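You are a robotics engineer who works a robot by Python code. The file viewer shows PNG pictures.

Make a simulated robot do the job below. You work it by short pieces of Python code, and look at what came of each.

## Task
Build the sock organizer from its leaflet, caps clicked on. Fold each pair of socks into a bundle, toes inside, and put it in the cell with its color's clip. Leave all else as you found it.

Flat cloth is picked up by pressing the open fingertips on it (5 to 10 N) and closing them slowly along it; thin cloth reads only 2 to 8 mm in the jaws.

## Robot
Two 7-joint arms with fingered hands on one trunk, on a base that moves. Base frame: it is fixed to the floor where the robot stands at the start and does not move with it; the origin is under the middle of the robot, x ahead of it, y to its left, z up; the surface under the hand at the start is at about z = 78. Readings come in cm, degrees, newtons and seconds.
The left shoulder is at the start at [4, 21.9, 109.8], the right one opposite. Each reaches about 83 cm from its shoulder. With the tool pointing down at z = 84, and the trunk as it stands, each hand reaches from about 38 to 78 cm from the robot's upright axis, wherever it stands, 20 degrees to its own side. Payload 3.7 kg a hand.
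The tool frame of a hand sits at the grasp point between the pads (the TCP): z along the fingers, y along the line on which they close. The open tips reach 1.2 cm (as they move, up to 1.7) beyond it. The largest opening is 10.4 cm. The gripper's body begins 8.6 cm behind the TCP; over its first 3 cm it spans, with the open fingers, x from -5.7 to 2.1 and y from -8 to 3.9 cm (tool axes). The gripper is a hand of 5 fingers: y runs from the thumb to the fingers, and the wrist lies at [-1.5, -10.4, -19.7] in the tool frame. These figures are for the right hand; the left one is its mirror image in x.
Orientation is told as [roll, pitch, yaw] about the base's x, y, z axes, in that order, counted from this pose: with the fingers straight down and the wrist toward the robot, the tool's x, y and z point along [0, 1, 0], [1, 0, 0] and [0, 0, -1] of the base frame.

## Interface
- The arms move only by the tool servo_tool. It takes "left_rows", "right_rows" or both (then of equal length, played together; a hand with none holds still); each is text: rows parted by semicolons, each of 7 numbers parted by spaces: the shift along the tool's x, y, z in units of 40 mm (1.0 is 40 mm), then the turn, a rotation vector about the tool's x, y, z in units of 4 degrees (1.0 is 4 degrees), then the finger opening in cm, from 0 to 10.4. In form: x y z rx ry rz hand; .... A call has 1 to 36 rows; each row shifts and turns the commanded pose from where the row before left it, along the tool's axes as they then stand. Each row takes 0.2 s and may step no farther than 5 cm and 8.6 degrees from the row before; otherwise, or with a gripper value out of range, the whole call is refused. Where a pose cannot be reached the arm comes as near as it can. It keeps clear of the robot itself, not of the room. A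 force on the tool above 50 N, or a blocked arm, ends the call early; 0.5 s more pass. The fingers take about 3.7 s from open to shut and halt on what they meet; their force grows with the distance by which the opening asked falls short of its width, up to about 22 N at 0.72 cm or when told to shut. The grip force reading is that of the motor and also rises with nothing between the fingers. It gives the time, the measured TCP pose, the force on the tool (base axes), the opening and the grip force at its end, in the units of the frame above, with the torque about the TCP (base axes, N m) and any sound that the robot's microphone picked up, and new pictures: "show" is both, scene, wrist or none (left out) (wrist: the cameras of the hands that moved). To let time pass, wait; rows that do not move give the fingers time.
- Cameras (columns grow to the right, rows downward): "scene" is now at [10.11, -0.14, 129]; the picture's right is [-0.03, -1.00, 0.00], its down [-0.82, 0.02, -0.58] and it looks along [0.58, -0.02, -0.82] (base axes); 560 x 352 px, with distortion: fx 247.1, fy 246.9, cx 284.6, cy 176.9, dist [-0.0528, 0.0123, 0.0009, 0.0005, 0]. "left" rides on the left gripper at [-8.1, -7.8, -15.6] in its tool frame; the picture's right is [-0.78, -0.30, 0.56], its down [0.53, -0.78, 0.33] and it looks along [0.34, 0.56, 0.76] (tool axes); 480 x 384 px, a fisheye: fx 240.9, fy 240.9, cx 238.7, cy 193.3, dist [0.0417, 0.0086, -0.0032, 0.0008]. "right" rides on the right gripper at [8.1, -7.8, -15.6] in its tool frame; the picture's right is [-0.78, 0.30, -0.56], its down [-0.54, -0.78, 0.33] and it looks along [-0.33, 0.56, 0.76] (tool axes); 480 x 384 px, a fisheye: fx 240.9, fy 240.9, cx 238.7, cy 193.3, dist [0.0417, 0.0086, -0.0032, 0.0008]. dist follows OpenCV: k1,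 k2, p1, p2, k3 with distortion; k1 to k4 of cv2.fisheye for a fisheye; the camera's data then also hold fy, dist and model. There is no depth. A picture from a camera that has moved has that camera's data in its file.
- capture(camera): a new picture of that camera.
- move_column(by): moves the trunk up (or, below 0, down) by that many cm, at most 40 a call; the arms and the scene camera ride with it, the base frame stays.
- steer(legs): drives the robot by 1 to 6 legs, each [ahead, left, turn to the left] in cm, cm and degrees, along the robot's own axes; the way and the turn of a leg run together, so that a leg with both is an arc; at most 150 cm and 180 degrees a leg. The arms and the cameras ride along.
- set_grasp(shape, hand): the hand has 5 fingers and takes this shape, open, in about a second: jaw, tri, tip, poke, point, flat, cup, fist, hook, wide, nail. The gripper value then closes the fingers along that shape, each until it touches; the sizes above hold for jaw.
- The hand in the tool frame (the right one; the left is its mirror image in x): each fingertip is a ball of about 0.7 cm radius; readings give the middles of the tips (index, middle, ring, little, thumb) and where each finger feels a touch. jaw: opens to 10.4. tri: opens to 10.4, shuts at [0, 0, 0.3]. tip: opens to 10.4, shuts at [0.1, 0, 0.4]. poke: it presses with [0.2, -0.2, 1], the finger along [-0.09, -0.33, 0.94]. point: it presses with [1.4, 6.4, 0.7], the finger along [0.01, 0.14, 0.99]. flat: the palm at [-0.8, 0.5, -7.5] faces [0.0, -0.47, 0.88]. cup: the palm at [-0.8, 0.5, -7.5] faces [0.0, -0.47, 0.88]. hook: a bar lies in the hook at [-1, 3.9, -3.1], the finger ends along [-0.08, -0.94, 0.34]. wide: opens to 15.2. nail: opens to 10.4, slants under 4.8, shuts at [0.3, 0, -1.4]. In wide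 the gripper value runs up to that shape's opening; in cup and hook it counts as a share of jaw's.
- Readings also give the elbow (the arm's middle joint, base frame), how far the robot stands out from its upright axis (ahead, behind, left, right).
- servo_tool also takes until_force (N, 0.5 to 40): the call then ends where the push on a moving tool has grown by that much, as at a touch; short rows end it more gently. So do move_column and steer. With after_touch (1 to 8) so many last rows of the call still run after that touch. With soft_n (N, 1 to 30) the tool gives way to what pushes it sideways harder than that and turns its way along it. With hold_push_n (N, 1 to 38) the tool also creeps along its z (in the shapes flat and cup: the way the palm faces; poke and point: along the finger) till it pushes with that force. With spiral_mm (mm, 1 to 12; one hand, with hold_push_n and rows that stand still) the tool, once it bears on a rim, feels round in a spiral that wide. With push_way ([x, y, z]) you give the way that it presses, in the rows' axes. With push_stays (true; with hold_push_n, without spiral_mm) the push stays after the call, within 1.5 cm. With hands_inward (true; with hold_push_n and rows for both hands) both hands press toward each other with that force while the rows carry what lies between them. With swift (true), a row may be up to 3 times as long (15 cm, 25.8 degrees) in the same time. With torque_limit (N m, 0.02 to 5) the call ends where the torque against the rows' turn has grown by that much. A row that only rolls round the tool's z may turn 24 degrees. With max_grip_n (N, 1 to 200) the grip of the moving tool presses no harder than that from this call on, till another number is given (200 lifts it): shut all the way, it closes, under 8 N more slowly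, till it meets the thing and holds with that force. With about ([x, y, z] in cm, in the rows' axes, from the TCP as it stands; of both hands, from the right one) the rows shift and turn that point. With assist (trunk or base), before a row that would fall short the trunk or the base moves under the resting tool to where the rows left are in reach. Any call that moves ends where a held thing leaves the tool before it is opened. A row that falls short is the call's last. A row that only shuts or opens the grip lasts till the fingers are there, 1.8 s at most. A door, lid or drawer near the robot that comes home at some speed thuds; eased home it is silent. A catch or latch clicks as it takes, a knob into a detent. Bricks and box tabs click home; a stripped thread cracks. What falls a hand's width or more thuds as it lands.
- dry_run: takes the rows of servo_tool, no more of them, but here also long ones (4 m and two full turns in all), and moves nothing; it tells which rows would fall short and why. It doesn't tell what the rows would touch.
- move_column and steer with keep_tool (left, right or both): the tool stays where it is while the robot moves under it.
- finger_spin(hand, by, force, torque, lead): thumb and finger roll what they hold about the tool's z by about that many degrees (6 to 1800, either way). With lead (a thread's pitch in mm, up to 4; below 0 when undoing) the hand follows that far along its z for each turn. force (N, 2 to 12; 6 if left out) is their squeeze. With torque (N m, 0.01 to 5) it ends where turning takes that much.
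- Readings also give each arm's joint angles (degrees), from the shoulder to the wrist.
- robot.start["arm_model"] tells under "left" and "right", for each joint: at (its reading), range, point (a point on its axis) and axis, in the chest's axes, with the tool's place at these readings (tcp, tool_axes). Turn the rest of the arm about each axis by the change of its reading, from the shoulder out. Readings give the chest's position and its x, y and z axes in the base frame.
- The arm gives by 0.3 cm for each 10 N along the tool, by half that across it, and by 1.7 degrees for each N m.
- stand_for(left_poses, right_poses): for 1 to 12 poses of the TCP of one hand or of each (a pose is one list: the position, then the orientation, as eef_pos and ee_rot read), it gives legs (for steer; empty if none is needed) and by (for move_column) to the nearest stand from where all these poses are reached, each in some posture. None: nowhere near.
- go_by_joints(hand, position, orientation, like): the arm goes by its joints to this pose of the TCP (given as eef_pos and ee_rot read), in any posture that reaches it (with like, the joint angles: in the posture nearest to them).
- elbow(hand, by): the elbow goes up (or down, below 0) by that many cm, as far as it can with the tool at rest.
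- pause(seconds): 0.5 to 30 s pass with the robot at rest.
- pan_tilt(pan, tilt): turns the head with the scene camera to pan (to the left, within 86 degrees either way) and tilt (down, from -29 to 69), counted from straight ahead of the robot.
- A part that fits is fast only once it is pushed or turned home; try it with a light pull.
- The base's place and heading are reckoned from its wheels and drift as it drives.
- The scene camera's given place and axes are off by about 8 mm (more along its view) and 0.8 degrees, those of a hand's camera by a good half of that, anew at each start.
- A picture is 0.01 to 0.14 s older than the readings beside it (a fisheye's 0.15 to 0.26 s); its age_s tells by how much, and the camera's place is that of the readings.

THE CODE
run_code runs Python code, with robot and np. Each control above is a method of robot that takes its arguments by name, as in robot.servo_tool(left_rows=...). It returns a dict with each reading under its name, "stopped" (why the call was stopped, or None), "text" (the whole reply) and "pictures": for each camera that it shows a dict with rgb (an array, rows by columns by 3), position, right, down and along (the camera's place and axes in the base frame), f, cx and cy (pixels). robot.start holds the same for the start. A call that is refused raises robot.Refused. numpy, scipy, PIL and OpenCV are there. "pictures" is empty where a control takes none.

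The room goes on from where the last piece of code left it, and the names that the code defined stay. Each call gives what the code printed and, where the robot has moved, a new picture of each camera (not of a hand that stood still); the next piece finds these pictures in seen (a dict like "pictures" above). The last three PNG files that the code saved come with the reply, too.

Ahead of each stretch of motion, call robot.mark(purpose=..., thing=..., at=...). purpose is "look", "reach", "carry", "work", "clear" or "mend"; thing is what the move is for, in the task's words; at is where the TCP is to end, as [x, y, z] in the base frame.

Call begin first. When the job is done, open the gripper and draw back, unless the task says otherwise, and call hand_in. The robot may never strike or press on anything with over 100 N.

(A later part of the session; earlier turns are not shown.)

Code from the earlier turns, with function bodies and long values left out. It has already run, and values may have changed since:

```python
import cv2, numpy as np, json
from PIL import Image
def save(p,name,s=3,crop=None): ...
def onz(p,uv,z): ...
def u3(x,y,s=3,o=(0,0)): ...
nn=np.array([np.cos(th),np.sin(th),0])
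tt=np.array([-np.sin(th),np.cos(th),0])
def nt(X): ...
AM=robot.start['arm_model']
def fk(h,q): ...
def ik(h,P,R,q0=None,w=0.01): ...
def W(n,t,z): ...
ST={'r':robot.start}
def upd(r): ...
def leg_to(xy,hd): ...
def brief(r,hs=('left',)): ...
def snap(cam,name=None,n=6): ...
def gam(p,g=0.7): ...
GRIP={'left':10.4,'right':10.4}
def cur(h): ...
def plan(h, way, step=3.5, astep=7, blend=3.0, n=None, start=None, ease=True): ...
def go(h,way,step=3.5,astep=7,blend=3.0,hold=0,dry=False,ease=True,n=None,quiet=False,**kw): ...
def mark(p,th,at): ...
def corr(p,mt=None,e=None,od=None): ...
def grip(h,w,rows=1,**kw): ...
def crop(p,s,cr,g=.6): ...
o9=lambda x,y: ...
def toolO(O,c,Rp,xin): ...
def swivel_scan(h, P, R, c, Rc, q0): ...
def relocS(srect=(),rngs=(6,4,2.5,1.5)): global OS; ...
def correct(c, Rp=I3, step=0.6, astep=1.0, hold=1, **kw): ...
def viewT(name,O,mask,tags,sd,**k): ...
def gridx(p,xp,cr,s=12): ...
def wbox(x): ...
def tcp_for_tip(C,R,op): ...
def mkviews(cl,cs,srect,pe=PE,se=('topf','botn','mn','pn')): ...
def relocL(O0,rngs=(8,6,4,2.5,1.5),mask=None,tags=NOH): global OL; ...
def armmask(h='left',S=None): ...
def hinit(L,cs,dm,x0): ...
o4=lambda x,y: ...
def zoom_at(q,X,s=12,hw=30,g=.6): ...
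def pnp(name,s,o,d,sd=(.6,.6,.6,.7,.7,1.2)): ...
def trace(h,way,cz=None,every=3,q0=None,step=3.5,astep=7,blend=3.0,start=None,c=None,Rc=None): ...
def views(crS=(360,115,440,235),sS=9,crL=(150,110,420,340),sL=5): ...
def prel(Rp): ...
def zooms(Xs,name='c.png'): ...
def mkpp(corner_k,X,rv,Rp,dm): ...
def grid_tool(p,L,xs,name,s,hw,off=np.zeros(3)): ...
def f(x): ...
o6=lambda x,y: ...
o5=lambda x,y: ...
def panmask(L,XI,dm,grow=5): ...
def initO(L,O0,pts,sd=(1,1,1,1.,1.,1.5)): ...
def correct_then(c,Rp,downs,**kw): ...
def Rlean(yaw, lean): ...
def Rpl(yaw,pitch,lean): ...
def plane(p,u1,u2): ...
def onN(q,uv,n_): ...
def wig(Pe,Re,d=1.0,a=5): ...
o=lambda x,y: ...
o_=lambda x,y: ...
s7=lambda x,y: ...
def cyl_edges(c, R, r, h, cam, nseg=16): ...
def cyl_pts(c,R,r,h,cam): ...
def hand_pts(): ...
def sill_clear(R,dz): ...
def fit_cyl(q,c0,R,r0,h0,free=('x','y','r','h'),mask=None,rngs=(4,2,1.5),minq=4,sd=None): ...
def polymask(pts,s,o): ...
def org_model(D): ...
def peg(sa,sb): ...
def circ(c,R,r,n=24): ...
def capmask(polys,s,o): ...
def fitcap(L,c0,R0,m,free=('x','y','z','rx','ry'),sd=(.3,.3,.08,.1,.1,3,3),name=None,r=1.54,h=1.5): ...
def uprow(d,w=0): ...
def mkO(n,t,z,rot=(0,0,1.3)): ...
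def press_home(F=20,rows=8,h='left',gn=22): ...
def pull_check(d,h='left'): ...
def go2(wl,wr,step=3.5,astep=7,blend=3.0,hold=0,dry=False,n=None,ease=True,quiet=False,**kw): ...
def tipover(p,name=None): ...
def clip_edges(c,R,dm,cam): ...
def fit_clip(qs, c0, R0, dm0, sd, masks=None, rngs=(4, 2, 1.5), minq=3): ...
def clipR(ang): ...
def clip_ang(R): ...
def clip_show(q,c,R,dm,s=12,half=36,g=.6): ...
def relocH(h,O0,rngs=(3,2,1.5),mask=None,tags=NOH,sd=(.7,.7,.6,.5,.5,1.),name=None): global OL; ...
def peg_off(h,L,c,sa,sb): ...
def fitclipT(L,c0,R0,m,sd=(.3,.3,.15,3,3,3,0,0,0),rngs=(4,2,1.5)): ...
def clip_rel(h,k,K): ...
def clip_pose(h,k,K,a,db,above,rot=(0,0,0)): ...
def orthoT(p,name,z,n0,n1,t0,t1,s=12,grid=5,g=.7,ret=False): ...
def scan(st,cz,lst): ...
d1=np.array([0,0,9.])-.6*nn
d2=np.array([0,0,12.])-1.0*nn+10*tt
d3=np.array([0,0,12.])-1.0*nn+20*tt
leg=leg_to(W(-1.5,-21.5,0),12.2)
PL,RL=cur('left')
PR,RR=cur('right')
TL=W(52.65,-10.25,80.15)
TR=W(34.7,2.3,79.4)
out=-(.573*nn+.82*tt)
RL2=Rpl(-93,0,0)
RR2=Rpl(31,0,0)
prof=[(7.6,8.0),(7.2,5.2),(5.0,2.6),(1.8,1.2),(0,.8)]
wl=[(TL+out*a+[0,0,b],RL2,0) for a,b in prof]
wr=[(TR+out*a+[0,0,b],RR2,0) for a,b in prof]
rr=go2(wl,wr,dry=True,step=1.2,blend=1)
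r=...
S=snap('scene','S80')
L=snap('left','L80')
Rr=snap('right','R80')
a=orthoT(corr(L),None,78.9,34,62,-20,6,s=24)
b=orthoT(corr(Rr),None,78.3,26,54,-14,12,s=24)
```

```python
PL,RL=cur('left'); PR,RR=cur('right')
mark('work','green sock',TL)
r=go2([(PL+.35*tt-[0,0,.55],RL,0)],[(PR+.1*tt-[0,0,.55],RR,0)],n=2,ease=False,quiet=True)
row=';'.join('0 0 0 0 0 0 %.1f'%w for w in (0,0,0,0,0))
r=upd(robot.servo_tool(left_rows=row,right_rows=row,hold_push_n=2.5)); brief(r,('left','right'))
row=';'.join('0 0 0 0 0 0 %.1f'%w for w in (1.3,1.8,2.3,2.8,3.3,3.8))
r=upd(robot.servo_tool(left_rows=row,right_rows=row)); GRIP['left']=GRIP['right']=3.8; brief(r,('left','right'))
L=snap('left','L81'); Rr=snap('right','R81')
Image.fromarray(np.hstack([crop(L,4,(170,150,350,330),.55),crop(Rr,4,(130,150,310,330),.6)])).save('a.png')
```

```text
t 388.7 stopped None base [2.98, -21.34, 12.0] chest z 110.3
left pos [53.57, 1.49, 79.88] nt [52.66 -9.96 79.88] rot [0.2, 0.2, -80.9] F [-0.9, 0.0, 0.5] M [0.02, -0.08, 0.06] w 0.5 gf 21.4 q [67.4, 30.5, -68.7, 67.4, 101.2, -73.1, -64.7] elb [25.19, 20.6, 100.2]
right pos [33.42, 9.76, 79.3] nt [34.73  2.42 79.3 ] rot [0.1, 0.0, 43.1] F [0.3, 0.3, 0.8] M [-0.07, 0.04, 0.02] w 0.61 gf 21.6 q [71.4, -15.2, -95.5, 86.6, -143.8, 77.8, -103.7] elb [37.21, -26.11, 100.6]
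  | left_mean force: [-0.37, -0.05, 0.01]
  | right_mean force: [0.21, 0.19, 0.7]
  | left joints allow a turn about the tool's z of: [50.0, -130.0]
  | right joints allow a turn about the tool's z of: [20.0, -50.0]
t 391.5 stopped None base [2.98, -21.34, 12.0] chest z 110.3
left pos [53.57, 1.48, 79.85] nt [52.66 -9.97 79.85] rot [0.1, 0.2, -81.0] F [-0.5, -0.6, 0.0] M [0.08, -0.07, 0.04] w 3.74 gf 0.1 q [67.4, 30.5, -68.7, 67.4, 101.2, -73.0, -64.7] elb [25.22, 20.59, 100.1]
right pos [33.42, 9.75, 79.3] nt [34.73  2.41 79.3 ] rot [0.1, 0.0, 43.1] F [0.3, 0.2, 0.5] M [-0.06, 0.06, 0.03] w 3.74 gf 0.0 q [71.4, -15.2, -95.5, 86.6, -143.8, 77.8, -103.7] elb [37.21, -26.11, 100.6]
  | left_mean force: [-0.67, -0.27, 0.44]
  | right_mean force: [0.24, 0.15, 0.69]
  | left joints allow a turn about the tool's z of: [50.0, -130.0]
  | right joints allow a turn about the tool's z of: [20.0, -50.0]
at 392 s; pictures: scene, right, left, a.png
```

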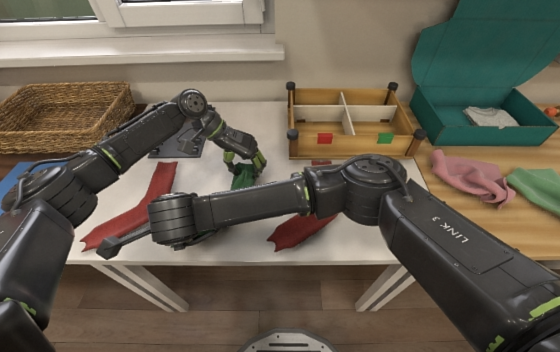

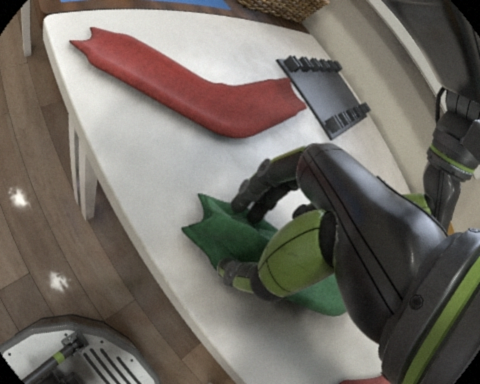

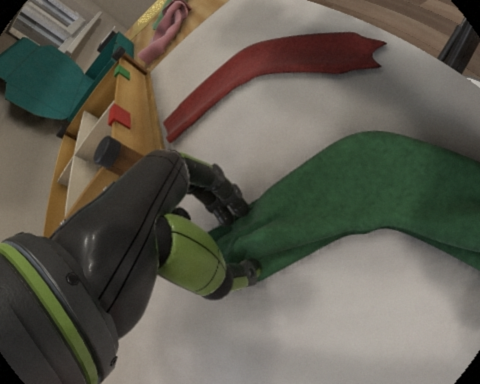

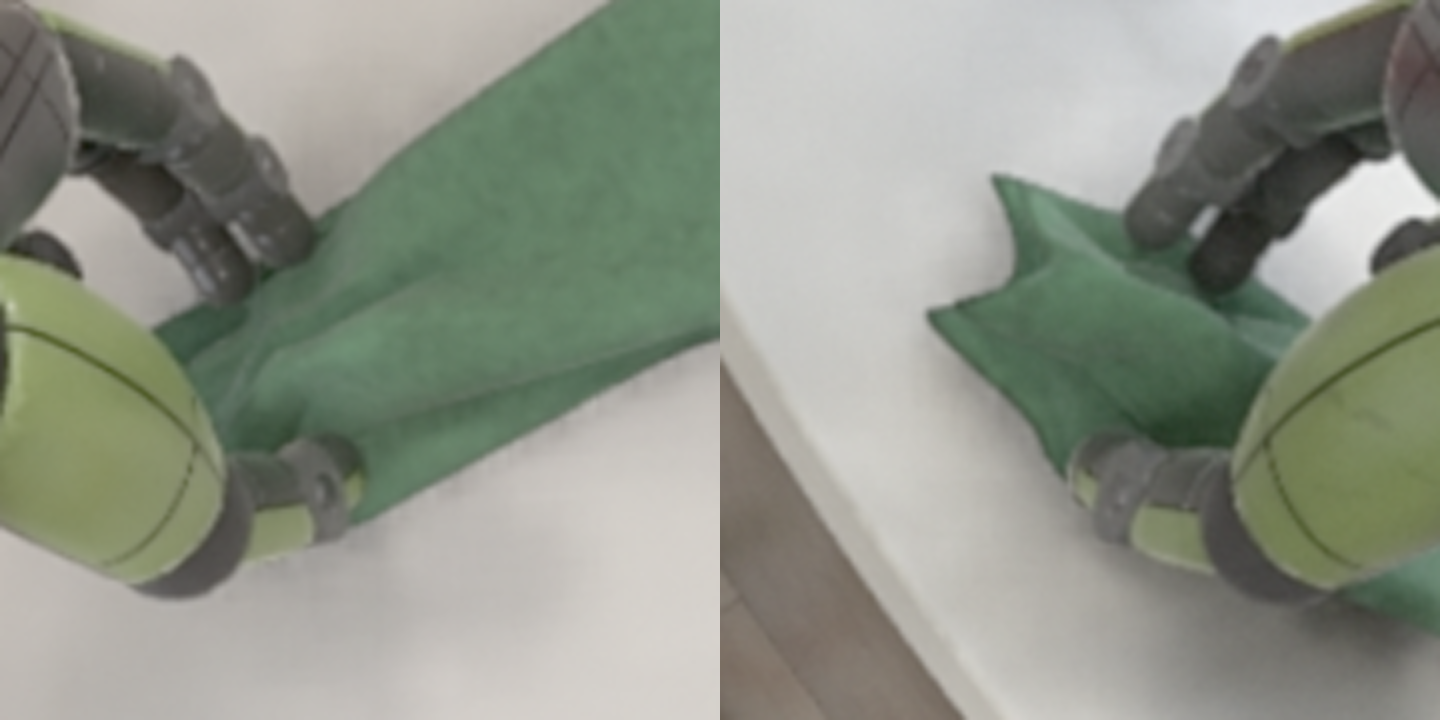

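```python
def dirv(a): return np.cos(np.radians(a))*nn+np.sin(np.radians(a))*tt
def trace2(h,way,step=3.5,astep=7,blend=1.0,q0=None,start=None,every=2):
    r=ST['r']; c=np.array(r['chest position']); Rc=np.array(r['chest axes']).T
    q=np.array(r[h+'_joint angles'] if q0 is None else q0); (P0,R0),ps=plan(h,way,step,astep,blend,start=start); rg=np.array(AM[h]['range'])
    for i,(P,R,g) in enumerate(ps):
        q,e=ik(h,Rc.T@(P-c),Rc.T@R,q,w=.02)
        if i%every==0 or i==len(ps)-1:
            J=fk(h,q)[2]; sx=1 if h=='right' else -1
            print(i,nt(P).round(0),np.round(q).astype(int),'err %.2f'%e,'mg %.0f'%np.minimum(q-rg[:,0],rg[:,1]-q).min(),'elb',nt(c+Rc@np.array(J[3])).round(0),'wr',nt(P+R@[-1.5*sx,-10.4,-19.7]).round(0),'cam',nt(P+R@[8.1*sx,-7.8,-15.6]).round(0))
    return q
G0=W(34.15,3.35,79.3)
prof=[(1.0,3.0,-15,31),(3.0,5.4,-38,33),(6.0,6.0,-58,37),(9.0,4.6,-68,42),(11.2,3.2,-68,46)]
way=[(G0+dirv(-57+.25*(y-31)*1.5)*a+[0,0,b],Rpl(y,0,le),0) for a,b,le,y in prof]
trace2('right',way,start=(G0,Rpl(31,0,0)),step=1.2,astep=6)
```

```text
0 [34.  3. 80.] [  71  -16  -95   86 -144   77 -104] err 0.00 mg 7 elb [ 31. -33. 100.] wr [26. -4. 99.] cam [24.  6. 96.]
2 [35.  3. 82.] [  70   -9  -90   92 -142   71 -103] err 0.01 mg 14 elb [ 31. -37. 100.] wr [ 29.  -8. 101.] cam [26.  3. 99.]
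4 [35.  2. 83.] [  67   -1  -86   95 -139   62 -104] err 0.01 mg 22 elb [ 32. -41.  98.] wr [ 31. -11. 101.] cam [ 28.  -1. 101.]
6 [36.  1. 84.] [  63    5  -82   97 -133   51 -108] err 0.01 mg 28 elb [ 31. -44.  96.] wr [ 34. -15. 100.] cam [ 30.  -5. 102.]
8 [37. -0. 85.] [  60   10  -79   95 -120   40 -118] err 0.03 mg 33 elb [ 30. -47.  95.] wr [ 37. -19.  97.] cam [ 34.  -9. 102.]
10 [38. -2. 85.] [  55   13  -75   90  -98   34 -139] err 0.06 mg 33 elb [ 28. -49.  93.] wr [ 40. -22.  94.] cam [ 37. -13. 100.]
12 [39. -3. 84.] [  49   12  -66   81  -80   40 -162] err 0.05 mg 10 elb [ 26. -48.  90.] wr [ 43. -24.  91.] cam [ 40. -17.  98.]
14 [40. -5. 83.] [  41    6  -49   74  -86   56 -169] err 0.86 mg 3 elb [ 24. -45.  87.] wr [ 46. -25.  89.] cam [ 43. -18.  96.]
16 [41. -5. 82.] [  39    4  -44   73  -90   61 -169] err 1.83 mg 3 elb [ 23. -44.  87.] wr [ 47. -26.  88.] cam [ 44. -19.  96.]
at 392 s; pictures: none, as the robot has not moved
```

```python
def fold_way(G0,ang0,ang1,prof,yaw):
    amax=prof[-1][0]
    return [(G0+dirv(ang0+(ang1-ang0)*a/amax)*a+[0,0,b],Rpl(yaw,0,le),0) for a,b,le in prof]
prof=[(1.0,3.0,-18),(3.0,5.4,-42),(6.0,6.0,-62),(9.0,4.8,-70),(11.2,3.6,-70)]
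for y in (31,24):
    way=fold_way(G0,-57,-50,prof,y)
    trace2('right',way,start=(G0,Rpl(31,0,0)),step=1.2,astep=6,every=3)
    rr=go('right',[(G0,Rpl(31,0,0),3)]+way,step=1.2,astep=6,blend=1,dry=True)
```

```text
0 [34.  3. 80.] [  71  -16  -95   86 -144   77 -104] err 0.00 mg 7 elb [ 31. -33. 100.] wr [26. -4. 99.] cam [24.  6. 96.]
3 [35.  2. 82.] [  68   -5  -88   94 -141   67 -103] err 0.01 mg 18 elb [ 32. -39.  99.] wr [ 30.  -9. 100.] cam [ 27.   1. 100.]
6 [36.  1. 84.] [  63    4  -82   97 -136   53 -104] err 0.01 mg 27 elb [ 31. -44.  96.] wr [ 33. -15.  99.] cam [ 30.  -5. 101.]
9 [37. -0. 85.] [  58   12  -79   96 -124   36 -112] err 0.02 mg 35 elb [ 29. -48.  94.] wr [ 36. -20.  96.] cam [ 34. -10. 101.]
12 [39. -2. 85.] [  53   16  -77   91  -98   24 -135] err 0.07 mg 37 elb [ 27. -51.  92.] wr [ 39. -24.  92.] cam [ 37. -16.  99.]
15 [41. -5. 83.] [  46   16  -68   85  -80   29 -158] err 0.03 mg 14 elb [ 25. -51.  89.] wr [ 42. -26.  89.] cam [ 40. -19.  96.]
17 [41. -5. 83.] [  45   16  -66   83  -78   31 -161] err 0.01 mg 11 elb [ 25. -51.  89.] wr [ 42. -27.  88.] cam [ 41. -19.  96.]
19 every row is in reach
right fingertips at the last pose, as now bent (base frame): [[42.9, 6.1, 83.6], [43.2, 5.6, 81.9], [45.1, -1.0, 82.5], [45.7, -1.9, 81.7], [39.4, 2.2, 82.8]]
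0 [34.  3. 80.] [  71  -16  -95   86 -144   77 -103] err 0.00 mg 7 elb [ 31. -33. 100.] wr [26. -4. 99.] cam [24.  6. 95.]
3 [35.  3. 82.] [  68   -7  -89   94 -145   72  -96] err 0.01 mg 16 elb [ 31. -37.  98.] wr [ 28.  -8. 100.] cam [26.  2. 99.]
6 [35.  1. 84.] [  62    3  -83  100 -145   59  -94] err 0.01 mg 19 elb [ 31. -43.  96.] wr [ 31. -14.  99.] cam [ 29.  -4. 101.]
9 [37. -0. 85.] [  56   12  -79  101 -140   41  -96] err 0.01 mg 24 elb [ 29. -48.  93.] wr [ 34. -19.  96.] cam [ 32. -10. 101.]
12 [39. -2. 85.] [  54   18  -81   97 -127   20 -102] err 0.04 mg 37 elb [ 27. -51.  93.] wr [ 37. -23.  92.] cam [ 36. -15.  99.]
15 [41. -5. 83.] [  65   21  -98   91 -113    0 -103] err 0.08 mg 44 elb [ 30. -53.  97.] wr [ 39. -26.  89.] cam [ 38. -19.  96.]
17 [41. -5. 83.] [  70   20 -104   89 -113   -5 -100] err 0.02 mg 43 elb [ 31. -53.  99.] wr [ 40. -27.  88.] cam [ 39. -19.  96.]
19 every row is in reach
right fingertips at the last pose, as now bent (base frame): [[43.2, 5.9, 83.6], [43.5, 5.3, 81.9], [44.5, -1.5, 82.4], [45.0, -2.4, 81.6], [39.2, 2.5, 82.8]]
at 392 s; pictures: scene
```

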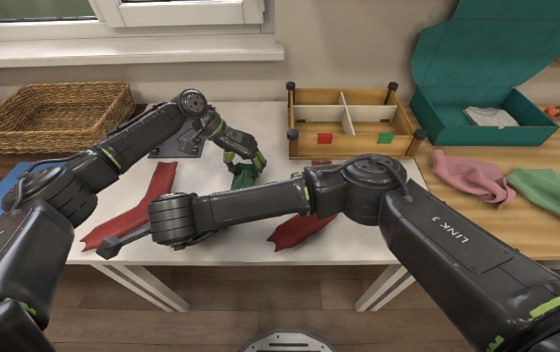

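```python
PL,RL=cur('left'); PR,RR=cur('right'); R31=Rpl(31,0,0)
mark('reach','green socks',G0)
r=go2([(PL+[0,0,4],RL,3.8),(W(55.5,-9.8,90),RL,3.6)],[(PR+[0,0,.7],RR,3.8),(G0+[0,0,.6],R31,3.7),(G0+[0,0,.1],R31,3.6)],step=2.5,blend=.5,quiet=True)
mark('work','green socks',G0)
r=upd(robot.servo_tool(right_rows=';'.join(['0 0 0 0 0 0 3.6']*6),hold_push_n=7)); brief(r,('right',))
Rr=snap('right','R82'); L=snap('left','L82')
r=upd(robot.servo_tool(right_rows=';'.join('0 0 0 0 0 0 %.1f'%w for w in (3.2,2.8,2.4,2.0,1.6,1.2,.6,0,0)),hold_push_n=7,max_grip_n=22)); GRIP['right']=0; brief(r,('right',))
Rr2=snap('right','R83'); L2=snap('left','L83')
Image.fromarray(np.hstack([crop(Rr,4,(130,150,310,330),.6),crop(Rr2,4,(130,150,310,330),.6)])).save('a.png'); save(gam(L2,.6),'b.png',2)
```

```text
t 395.1 stopped None base [2.98, -21.34, 12.0] chest z 110.3
right pos [32.71, 10.65, 79.0] nt [34.23  3.44 79.  ] rot [0.1, -0.4, 43.6] F [0.8, 0.6, 8.1] M [0.01, -0.15, 0.01] w 3.74 gf 0.3 q [71.1, -17.0, -96.3, 84.9, -144.3, 77.1, -103.4] elb [36.71, -25.19, 100.48]
  | left_mean force: [-0.05, -0.28, 0.04]
  | right_mean force: [0.61, 0.27, 5.3]
  | right joints allow a turn about the tool's z of: [10.0, -50.0]
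t 399.0 stopped None base [2.98, -21.34, 12.0] chest z 110.3
right pos [32.65, 10.7, 78.88] nt [34.18  3.5  78.88] rot [0.1, -0.2, 43.6] F [1.2, 1.0, 8.2] M [-0.06, -0.02, 0.03] w 0.76 gf 21.9 q [71.1, -17.1, -96.4, 84.6, -144.1, 76.9, -103.4] elb [36.61, -25.1, 100.51]
  | left_mean force: [-0.11, -0.14, -0.06]
  | right_mean force: [0.79, 0.6, 6.78]
  | right_touch: [[0.66, 1.14, 1.1], -, -, -, -]
  | right joints allow a turn about the tool's z of: [10.0, -50.0]
at 399 s; pictures: scene, right, left, a.png, b.png
```

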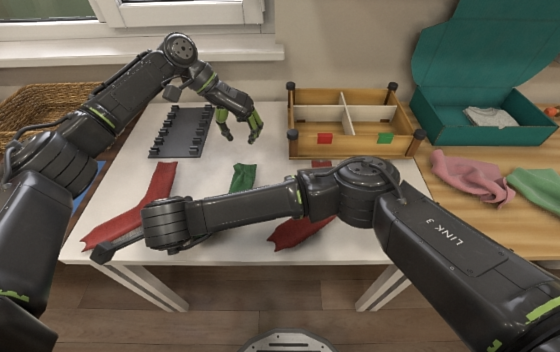

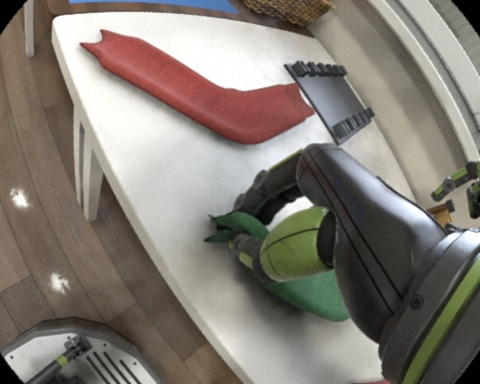

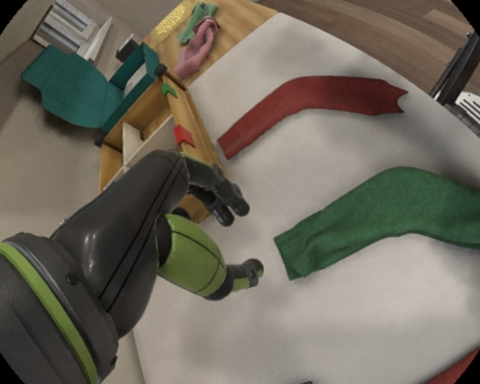

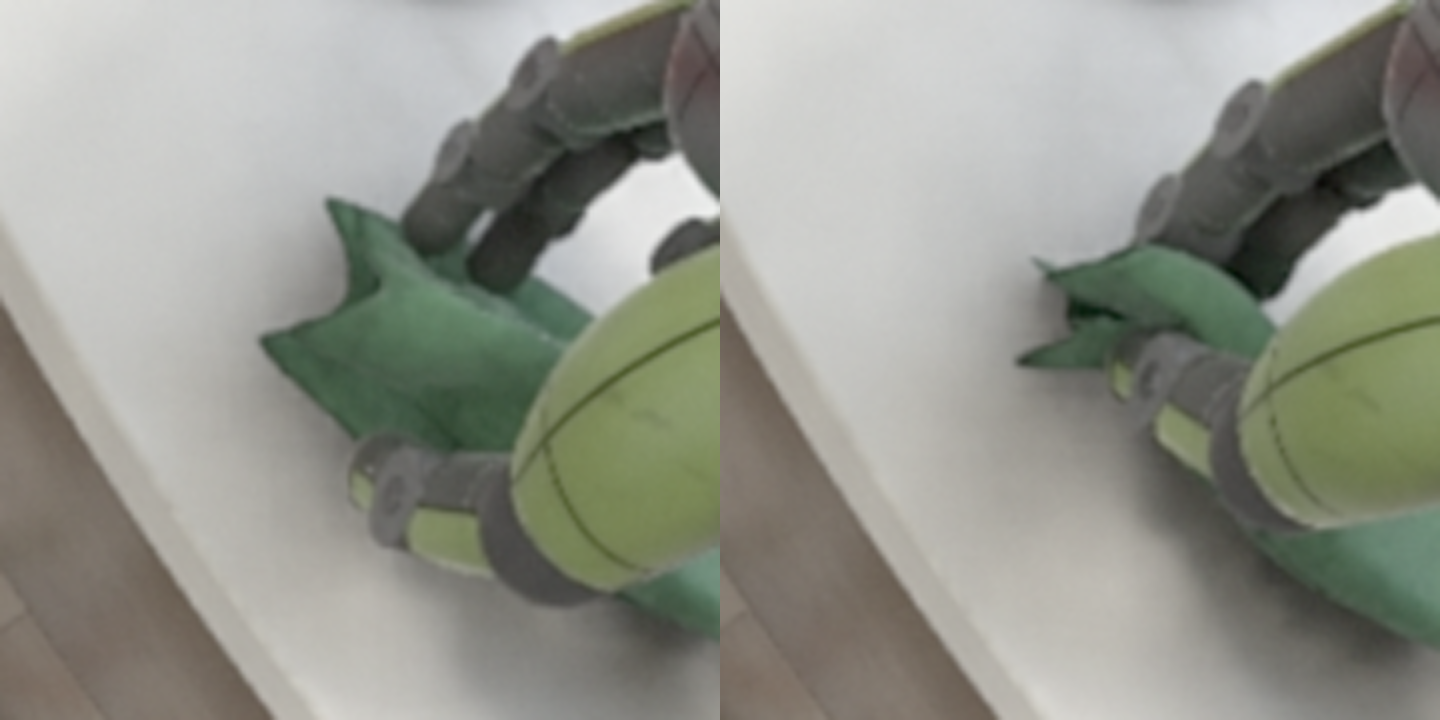

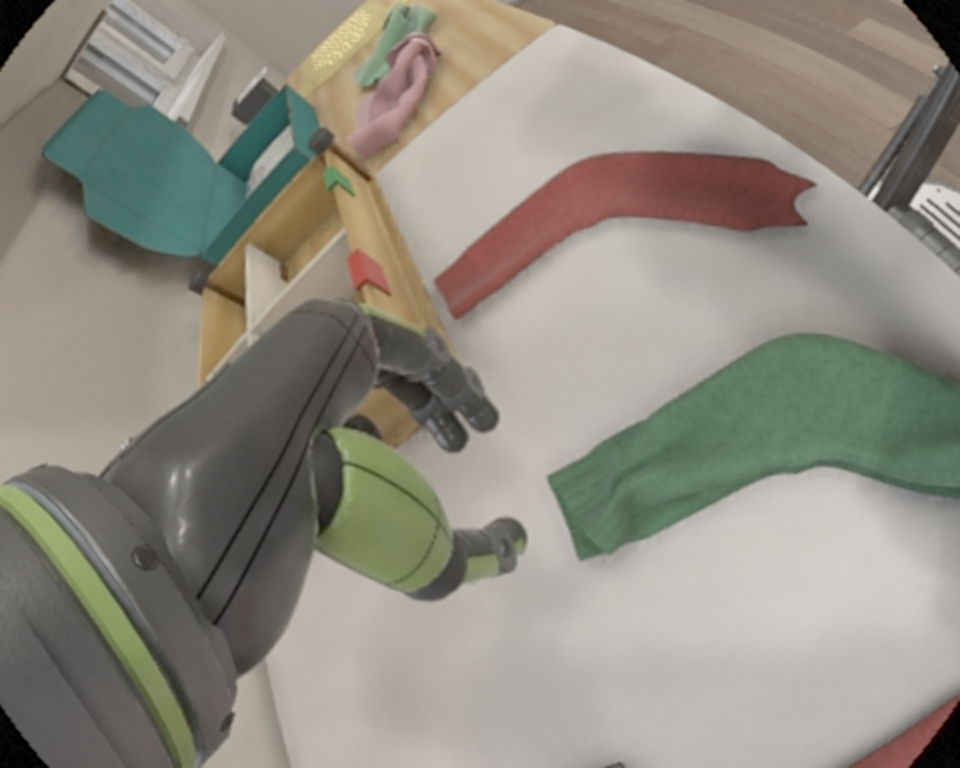

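```python
G0=cur('right')[0]+[0,0,.3]
prof=[(1.0,3.0,-18),(3.0,5.6,-42),(6.0,6.3,-62),(9.0,5.2,-70),(11.2,4.1,-70)]
way=fold_way(G0,-57,-50,prof,31)
mark('work','green socks',way[-1][0])
r=go('right',way[:3],step=1.2,astep=6,blend=1)
Rr=snap('right','R84'); L=snap('left','L84'); S=snap('scene','S84')
save(gam(L,.6),'a.png',4,(240,120,480,330)); save(gam(S,.7),'b.png',6,(140,140,320,270)); save(gam(Rr,.6),'c.png',2)
```

```text
t 402.9 stopped None base [2.98, -21.34, 12.0] chest z 110.35
right pos [37.06, 6.78, 85.14] nt [37.65 -1.27 85.14] rot [61.9, 0.4, 43.2] F [0.6, -1.5, -0.9] M [0.19, 0.06, 0.06] w 0.36 gf 22.0 q [58.7, 15.5, -82.9, 93.5, -108.9, 22.7, -119.8] elb [39.01, -42.89, 94.39]
  | right joints allow a turn about the tool's z of: [130.0, 0.0]
at 403 s; pictures: scene, right, a.png, b.png, c.png
```

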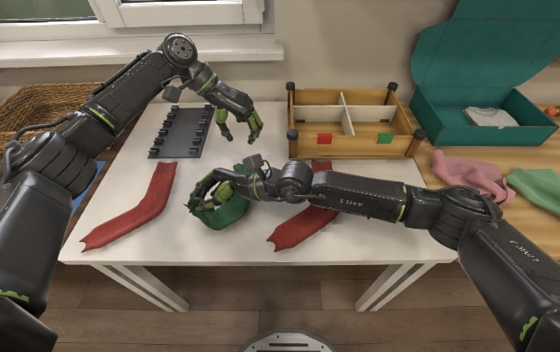

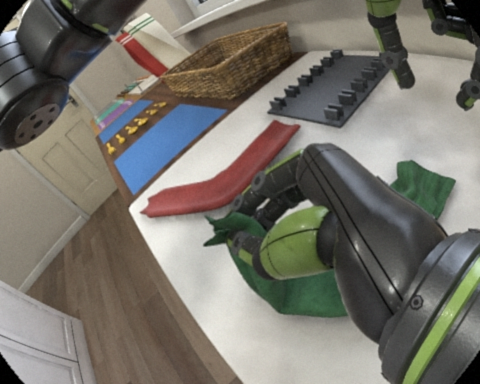

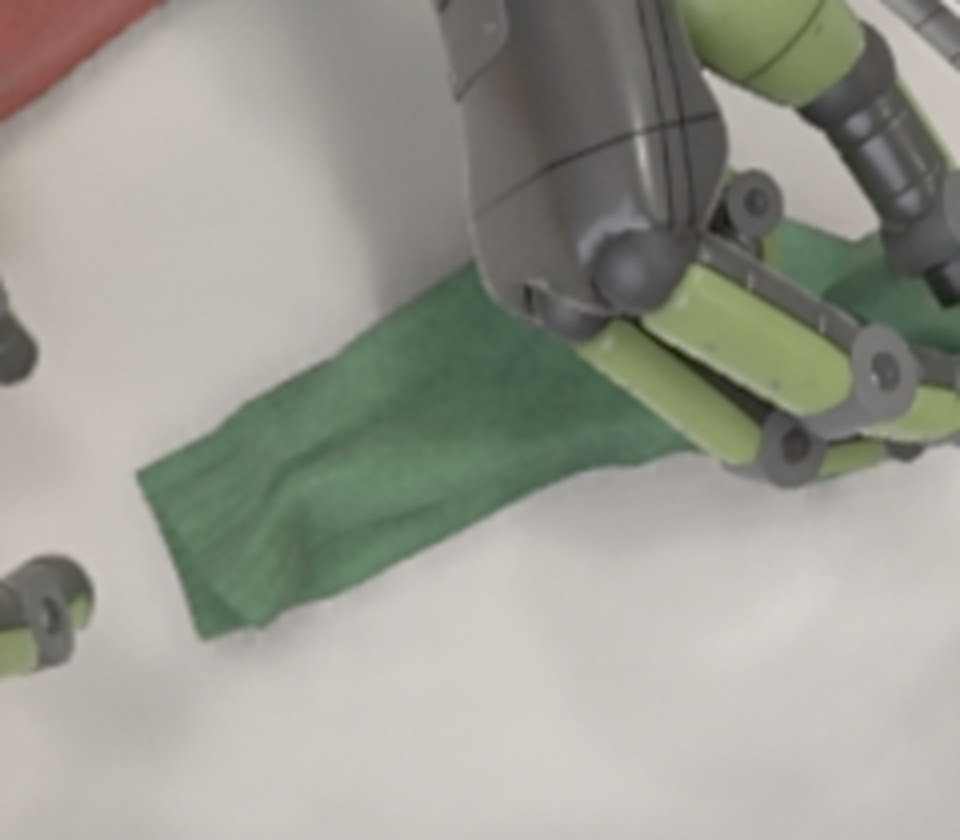

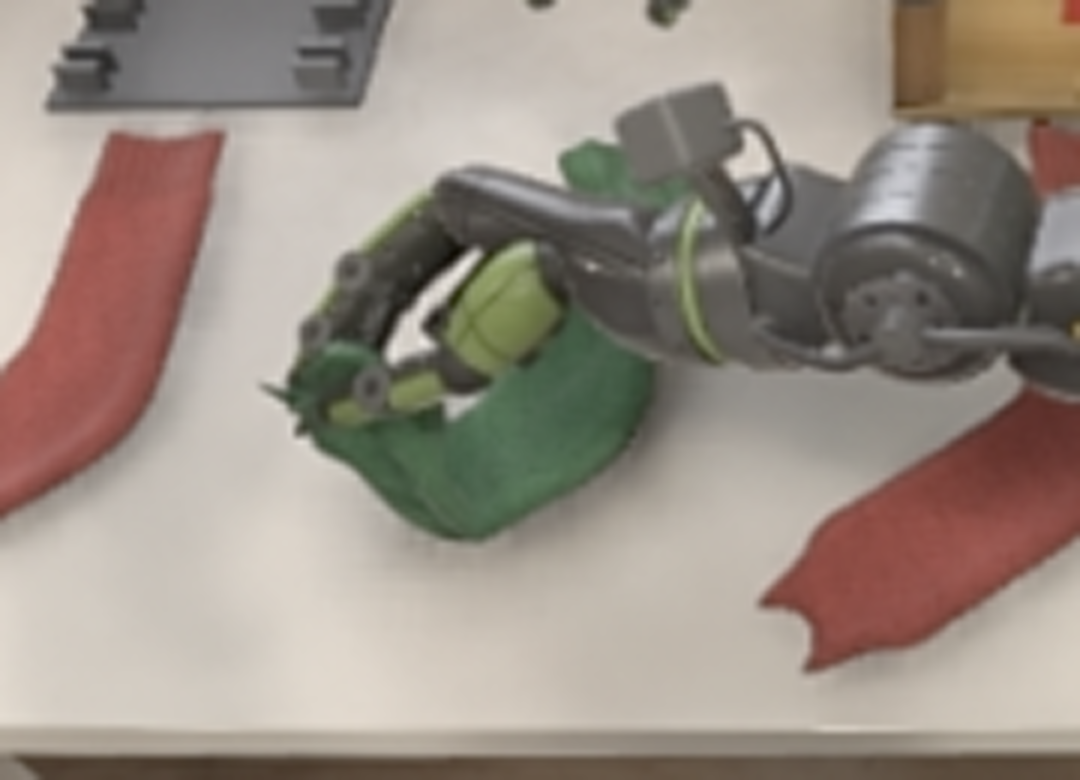

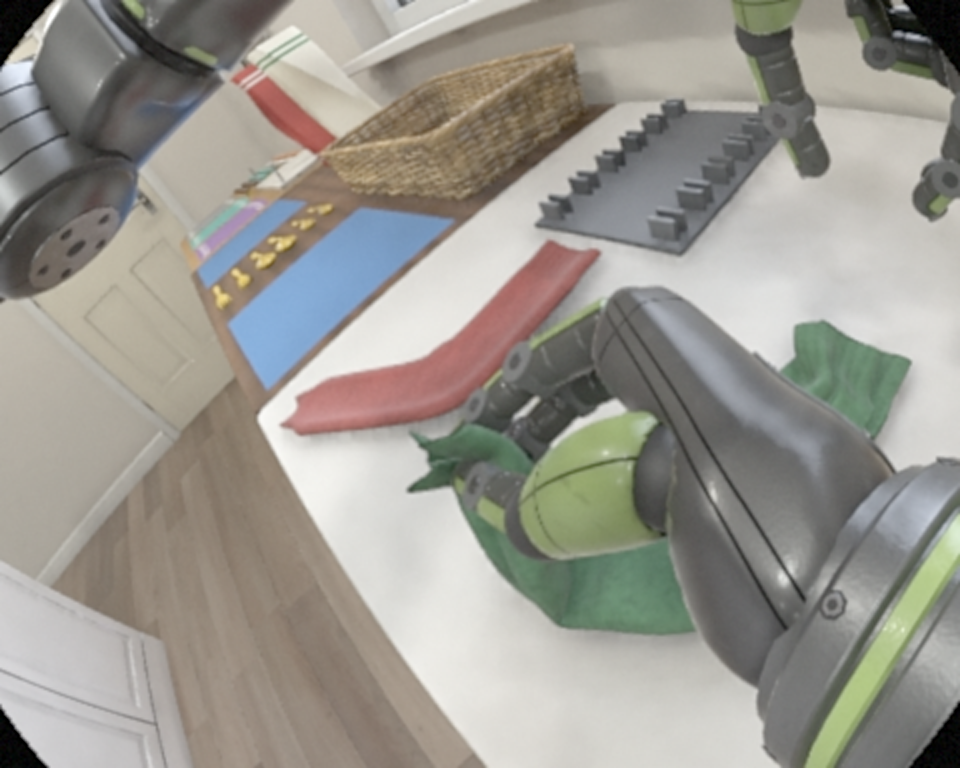

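```python
r=go('right',way[3:]+[(way[-1][0]+dirv(-42)*1.2,way[-1][1],0)],step=1.0,astep=6,blend=1,until_force=4)
Rr=snap('right','R85'); L=snap('left','L85'); S=snap('scene','S85')
save(gam(L,.6),'a.png',4,(240,120,480,330)); save(gam(S,.7),'b.png',6,(140,140,320,270)); save(gam(Rr,.6),'c.png',4,(150,150,400,350))
```

```text
t 406.1 stopped None base [2.98, -21.34, 12.0] chest z 110.27
right pos [42.61, 3.18, 83.35] nt [42.31 -5.97 83.35] rot [70.0, -0.3, 43.3] F [0.4, -1.3, -0.8] M [0.13, 0.04, 0.03] w 0.36 gf 22.0 q [49.1, 18.1, -70.5, 82.5, -70.8, 28.1, -164.3] elb [36.4, -44.88, 90.69]
  | right joints allow a turn about the tool's z of: [110.0, 0.0]
at 406 s; pictures: scene, right, a.png, b.png, c.png
```

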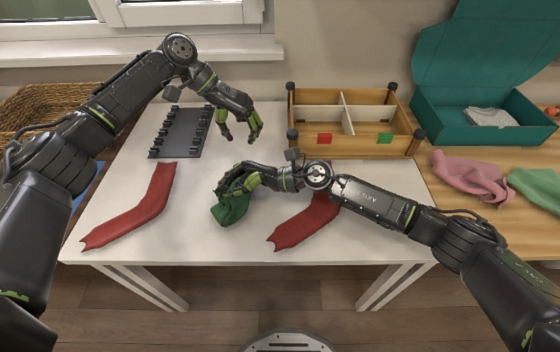

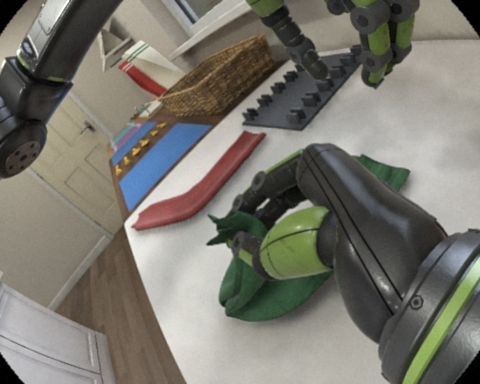

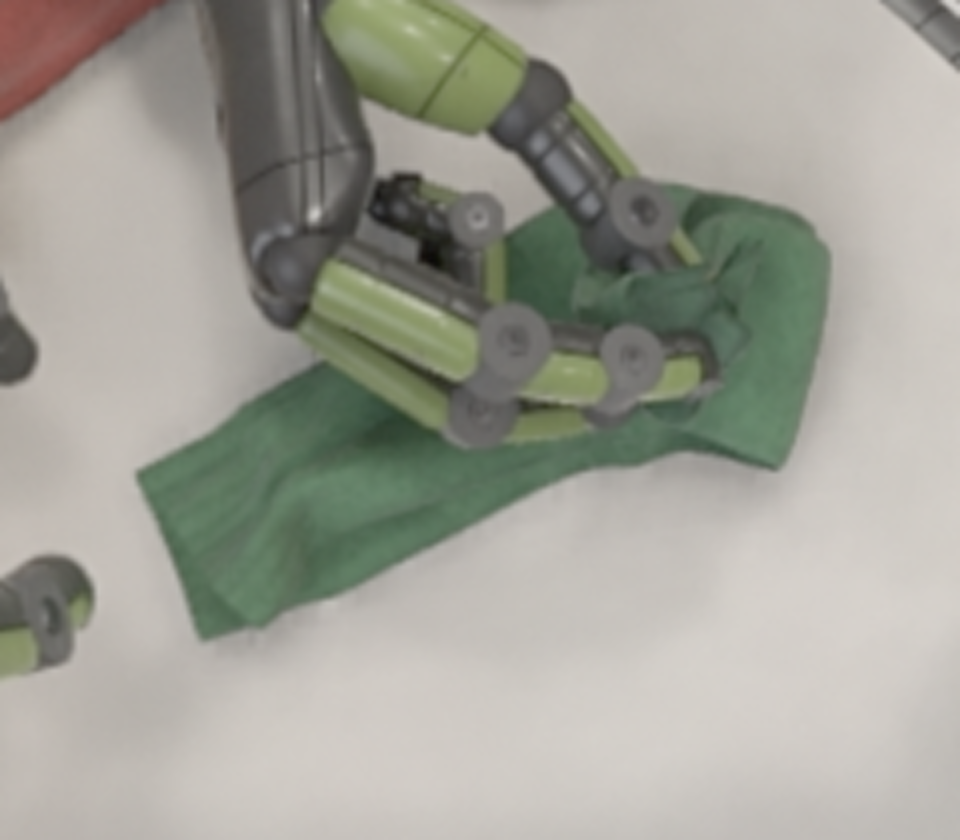

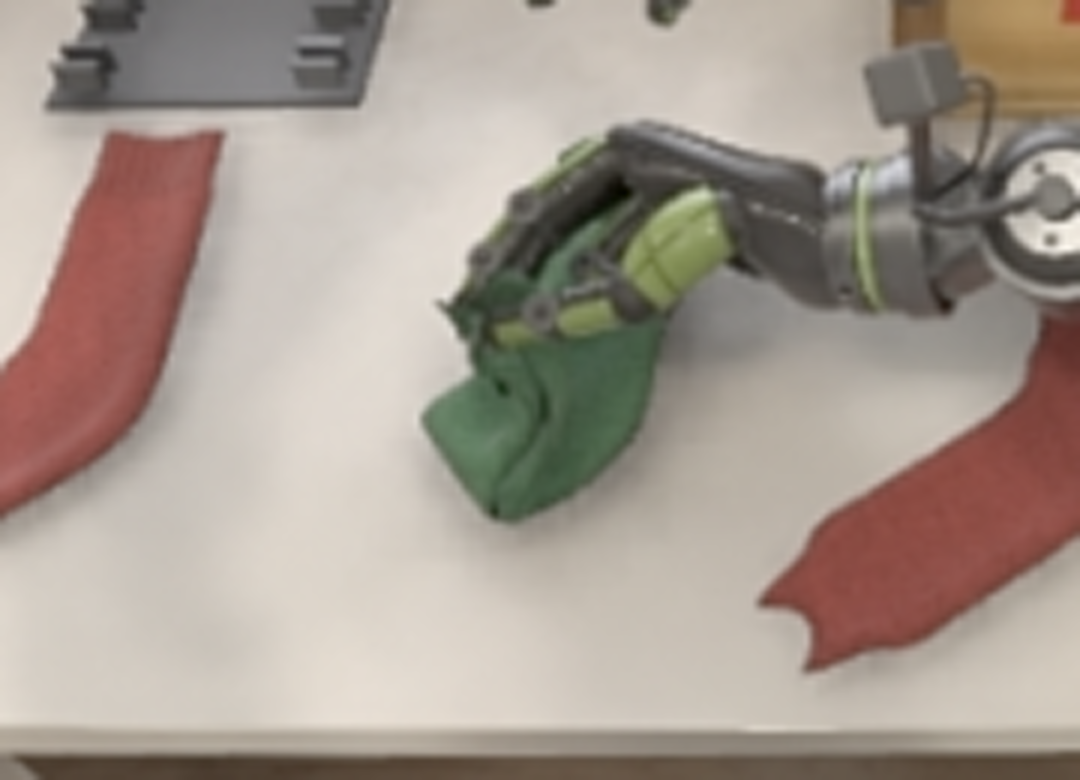

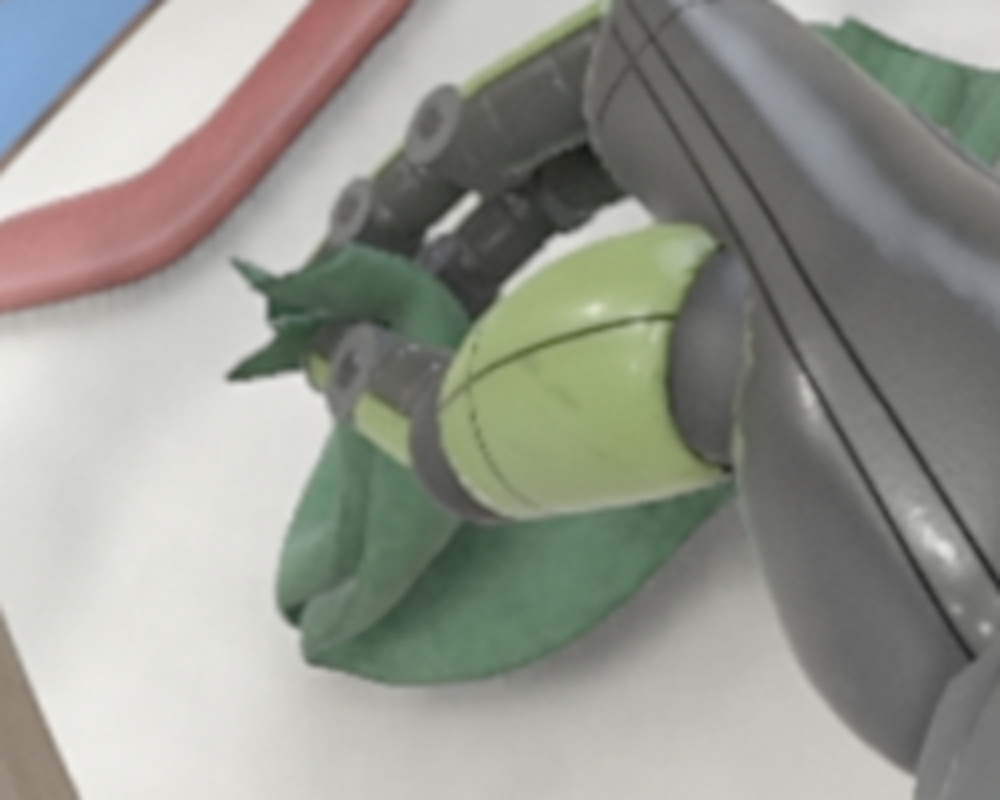

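```python
q=corr(L); qs=corr(S)
for uv in ((828,255),(778,466)): print('L',nt(onz(q,u3(*uv,4,(240,120)),79.2)))
for uv in ((500,518),(424,418)): print('S',nt(onz(qs,u3(*uv,6,(140,140)),78.4)))
a=orthoT(q,None,79.0,32,62,-20,6,s=24); b=orthoT(qs,None,78.3,32,62,-20,6,s=24)
Image.fromarray(np.hstack([a,b])).save('a.png')
```

```text
L [37.08 -6.2  79.2 ]
L [41.65 -2.76 79.2 ]
S [36.76 -6.01 78.4 ]
S [41.37 -2.09 78.4 ]
at 406 s; pictures: a.png
```

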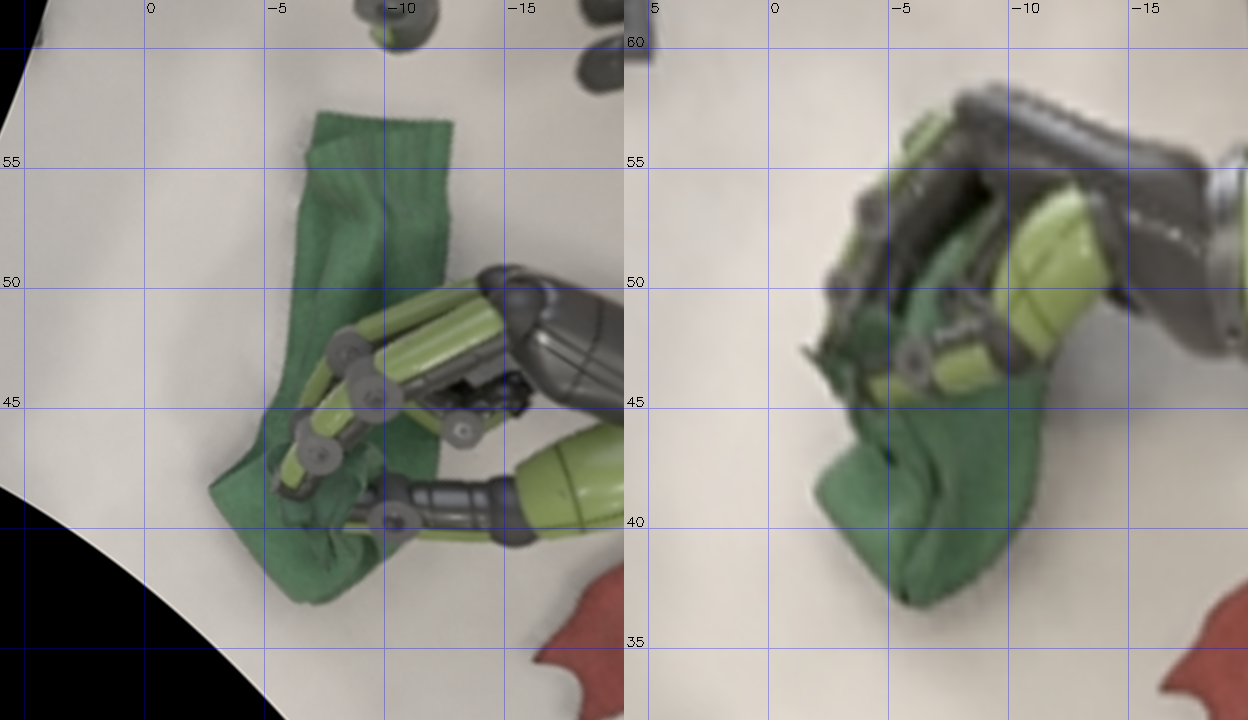

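```python
Pe=W(45.2,-7.7,82.3); Re=Rpl(28,0,-62)
way=[(Pe,Re,0)]
trace2('right',way,step=1,astep=5,every=2)
mark('work','green socks',Pe)
r=go('right',way,step=1.0,astep=5,until_force=3)
mark('clear','green socks',Pe+[0,0,6])
r=grip('right',3.2)
Rr=snap('right','R86'); L=snap('left','L86'); S=snap('scene','S86')
save(gam(L,.6),'a.png',4,(240,120,480,330)); save(gam(S,.7),'b.png',6,(140,140,320,270)); save(gam(Rr,.6),'c.png',4,(150,150,400,350))
```

```text
0 [43. -6. 83.] [  50   18  -71   82  -71   28 -164] err 0.00 mg 8 elb [ 26. -52.  91.] wr [ 43. -28.  89.] cam [ 42. -20.  96.]
2 [44. -7. 83.] [  52   19  -73   81  -74   27 -161] err 0.01 mg 11 elb [ 27. -52.  92.] wr [ 44. -28.  89.] cam [ 42. -20.  97.]
4 [45. -8. 82.] [  55   20  -75   81  -78   26 -157] err 0.01 mg 15 elb [ 28. -52.  93.] wr [ 44. -29.  90.] cam [ 43. -20.  97.]
5 [45. -8. 82.] [  55   20  -76   81  -78   26 -156] err 0.00 mg 16 elb [ 28. -52.  93.] wr [ 45. -29.  90.] cam [ 43. -20.  97.]
t 408.0 stopped None base [2.98, -21.34, 12.0] chest z 110.27
right pos [45.76, 2.14, 82.24] nt [45.17 -7.66 82.24] rot [62.0, 0.0, 40.0] F [0.6, -1.3, -0.9] M [0.18, 0.05, 0.07] w 0.36 gf 21.9 q [55.4, 20.2, -76.4, 82.2, -79.1, 25.2, -155.0] elb [38.18, -45.6, 93.4]
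  | right joints allow a turn about the tool's z of: [0.0, 0.0]
t 409.2 stopped None base [2.98, -21.34, 12.0] chest z 110.27
right pos [45.74, 2.12, 82.23] nt [45.14 -7.67 82.23] rot [62.0, 0.0, 40.1] F [0.5, -1.2, -0.9] M [0.17, 0.05, 0.06] w 3.31 gf 0.0 q [55.4, 20.2, -76.4, 82.2, -79.0, 25.2, -155.0] elb [38.18, -45.6, 93.4]
  | left_mean force: [-0.21, -0.5, 0.23]
  | right_mean force: [0.54, -1.28, -0.89]
  | right joints allow a turn about the tool's z of: [0.0, 0.0]
  tips [[0.87, 2.27, 0.37], [-0.88, 2.35, 0.43], [-2.48, -0.67, -5.5], [-3.64, -0.81, -6.26], [0.07, -2.45, 0.26]]
at 409 s; pictures: scene, right, a.png, b.png, c.png
```

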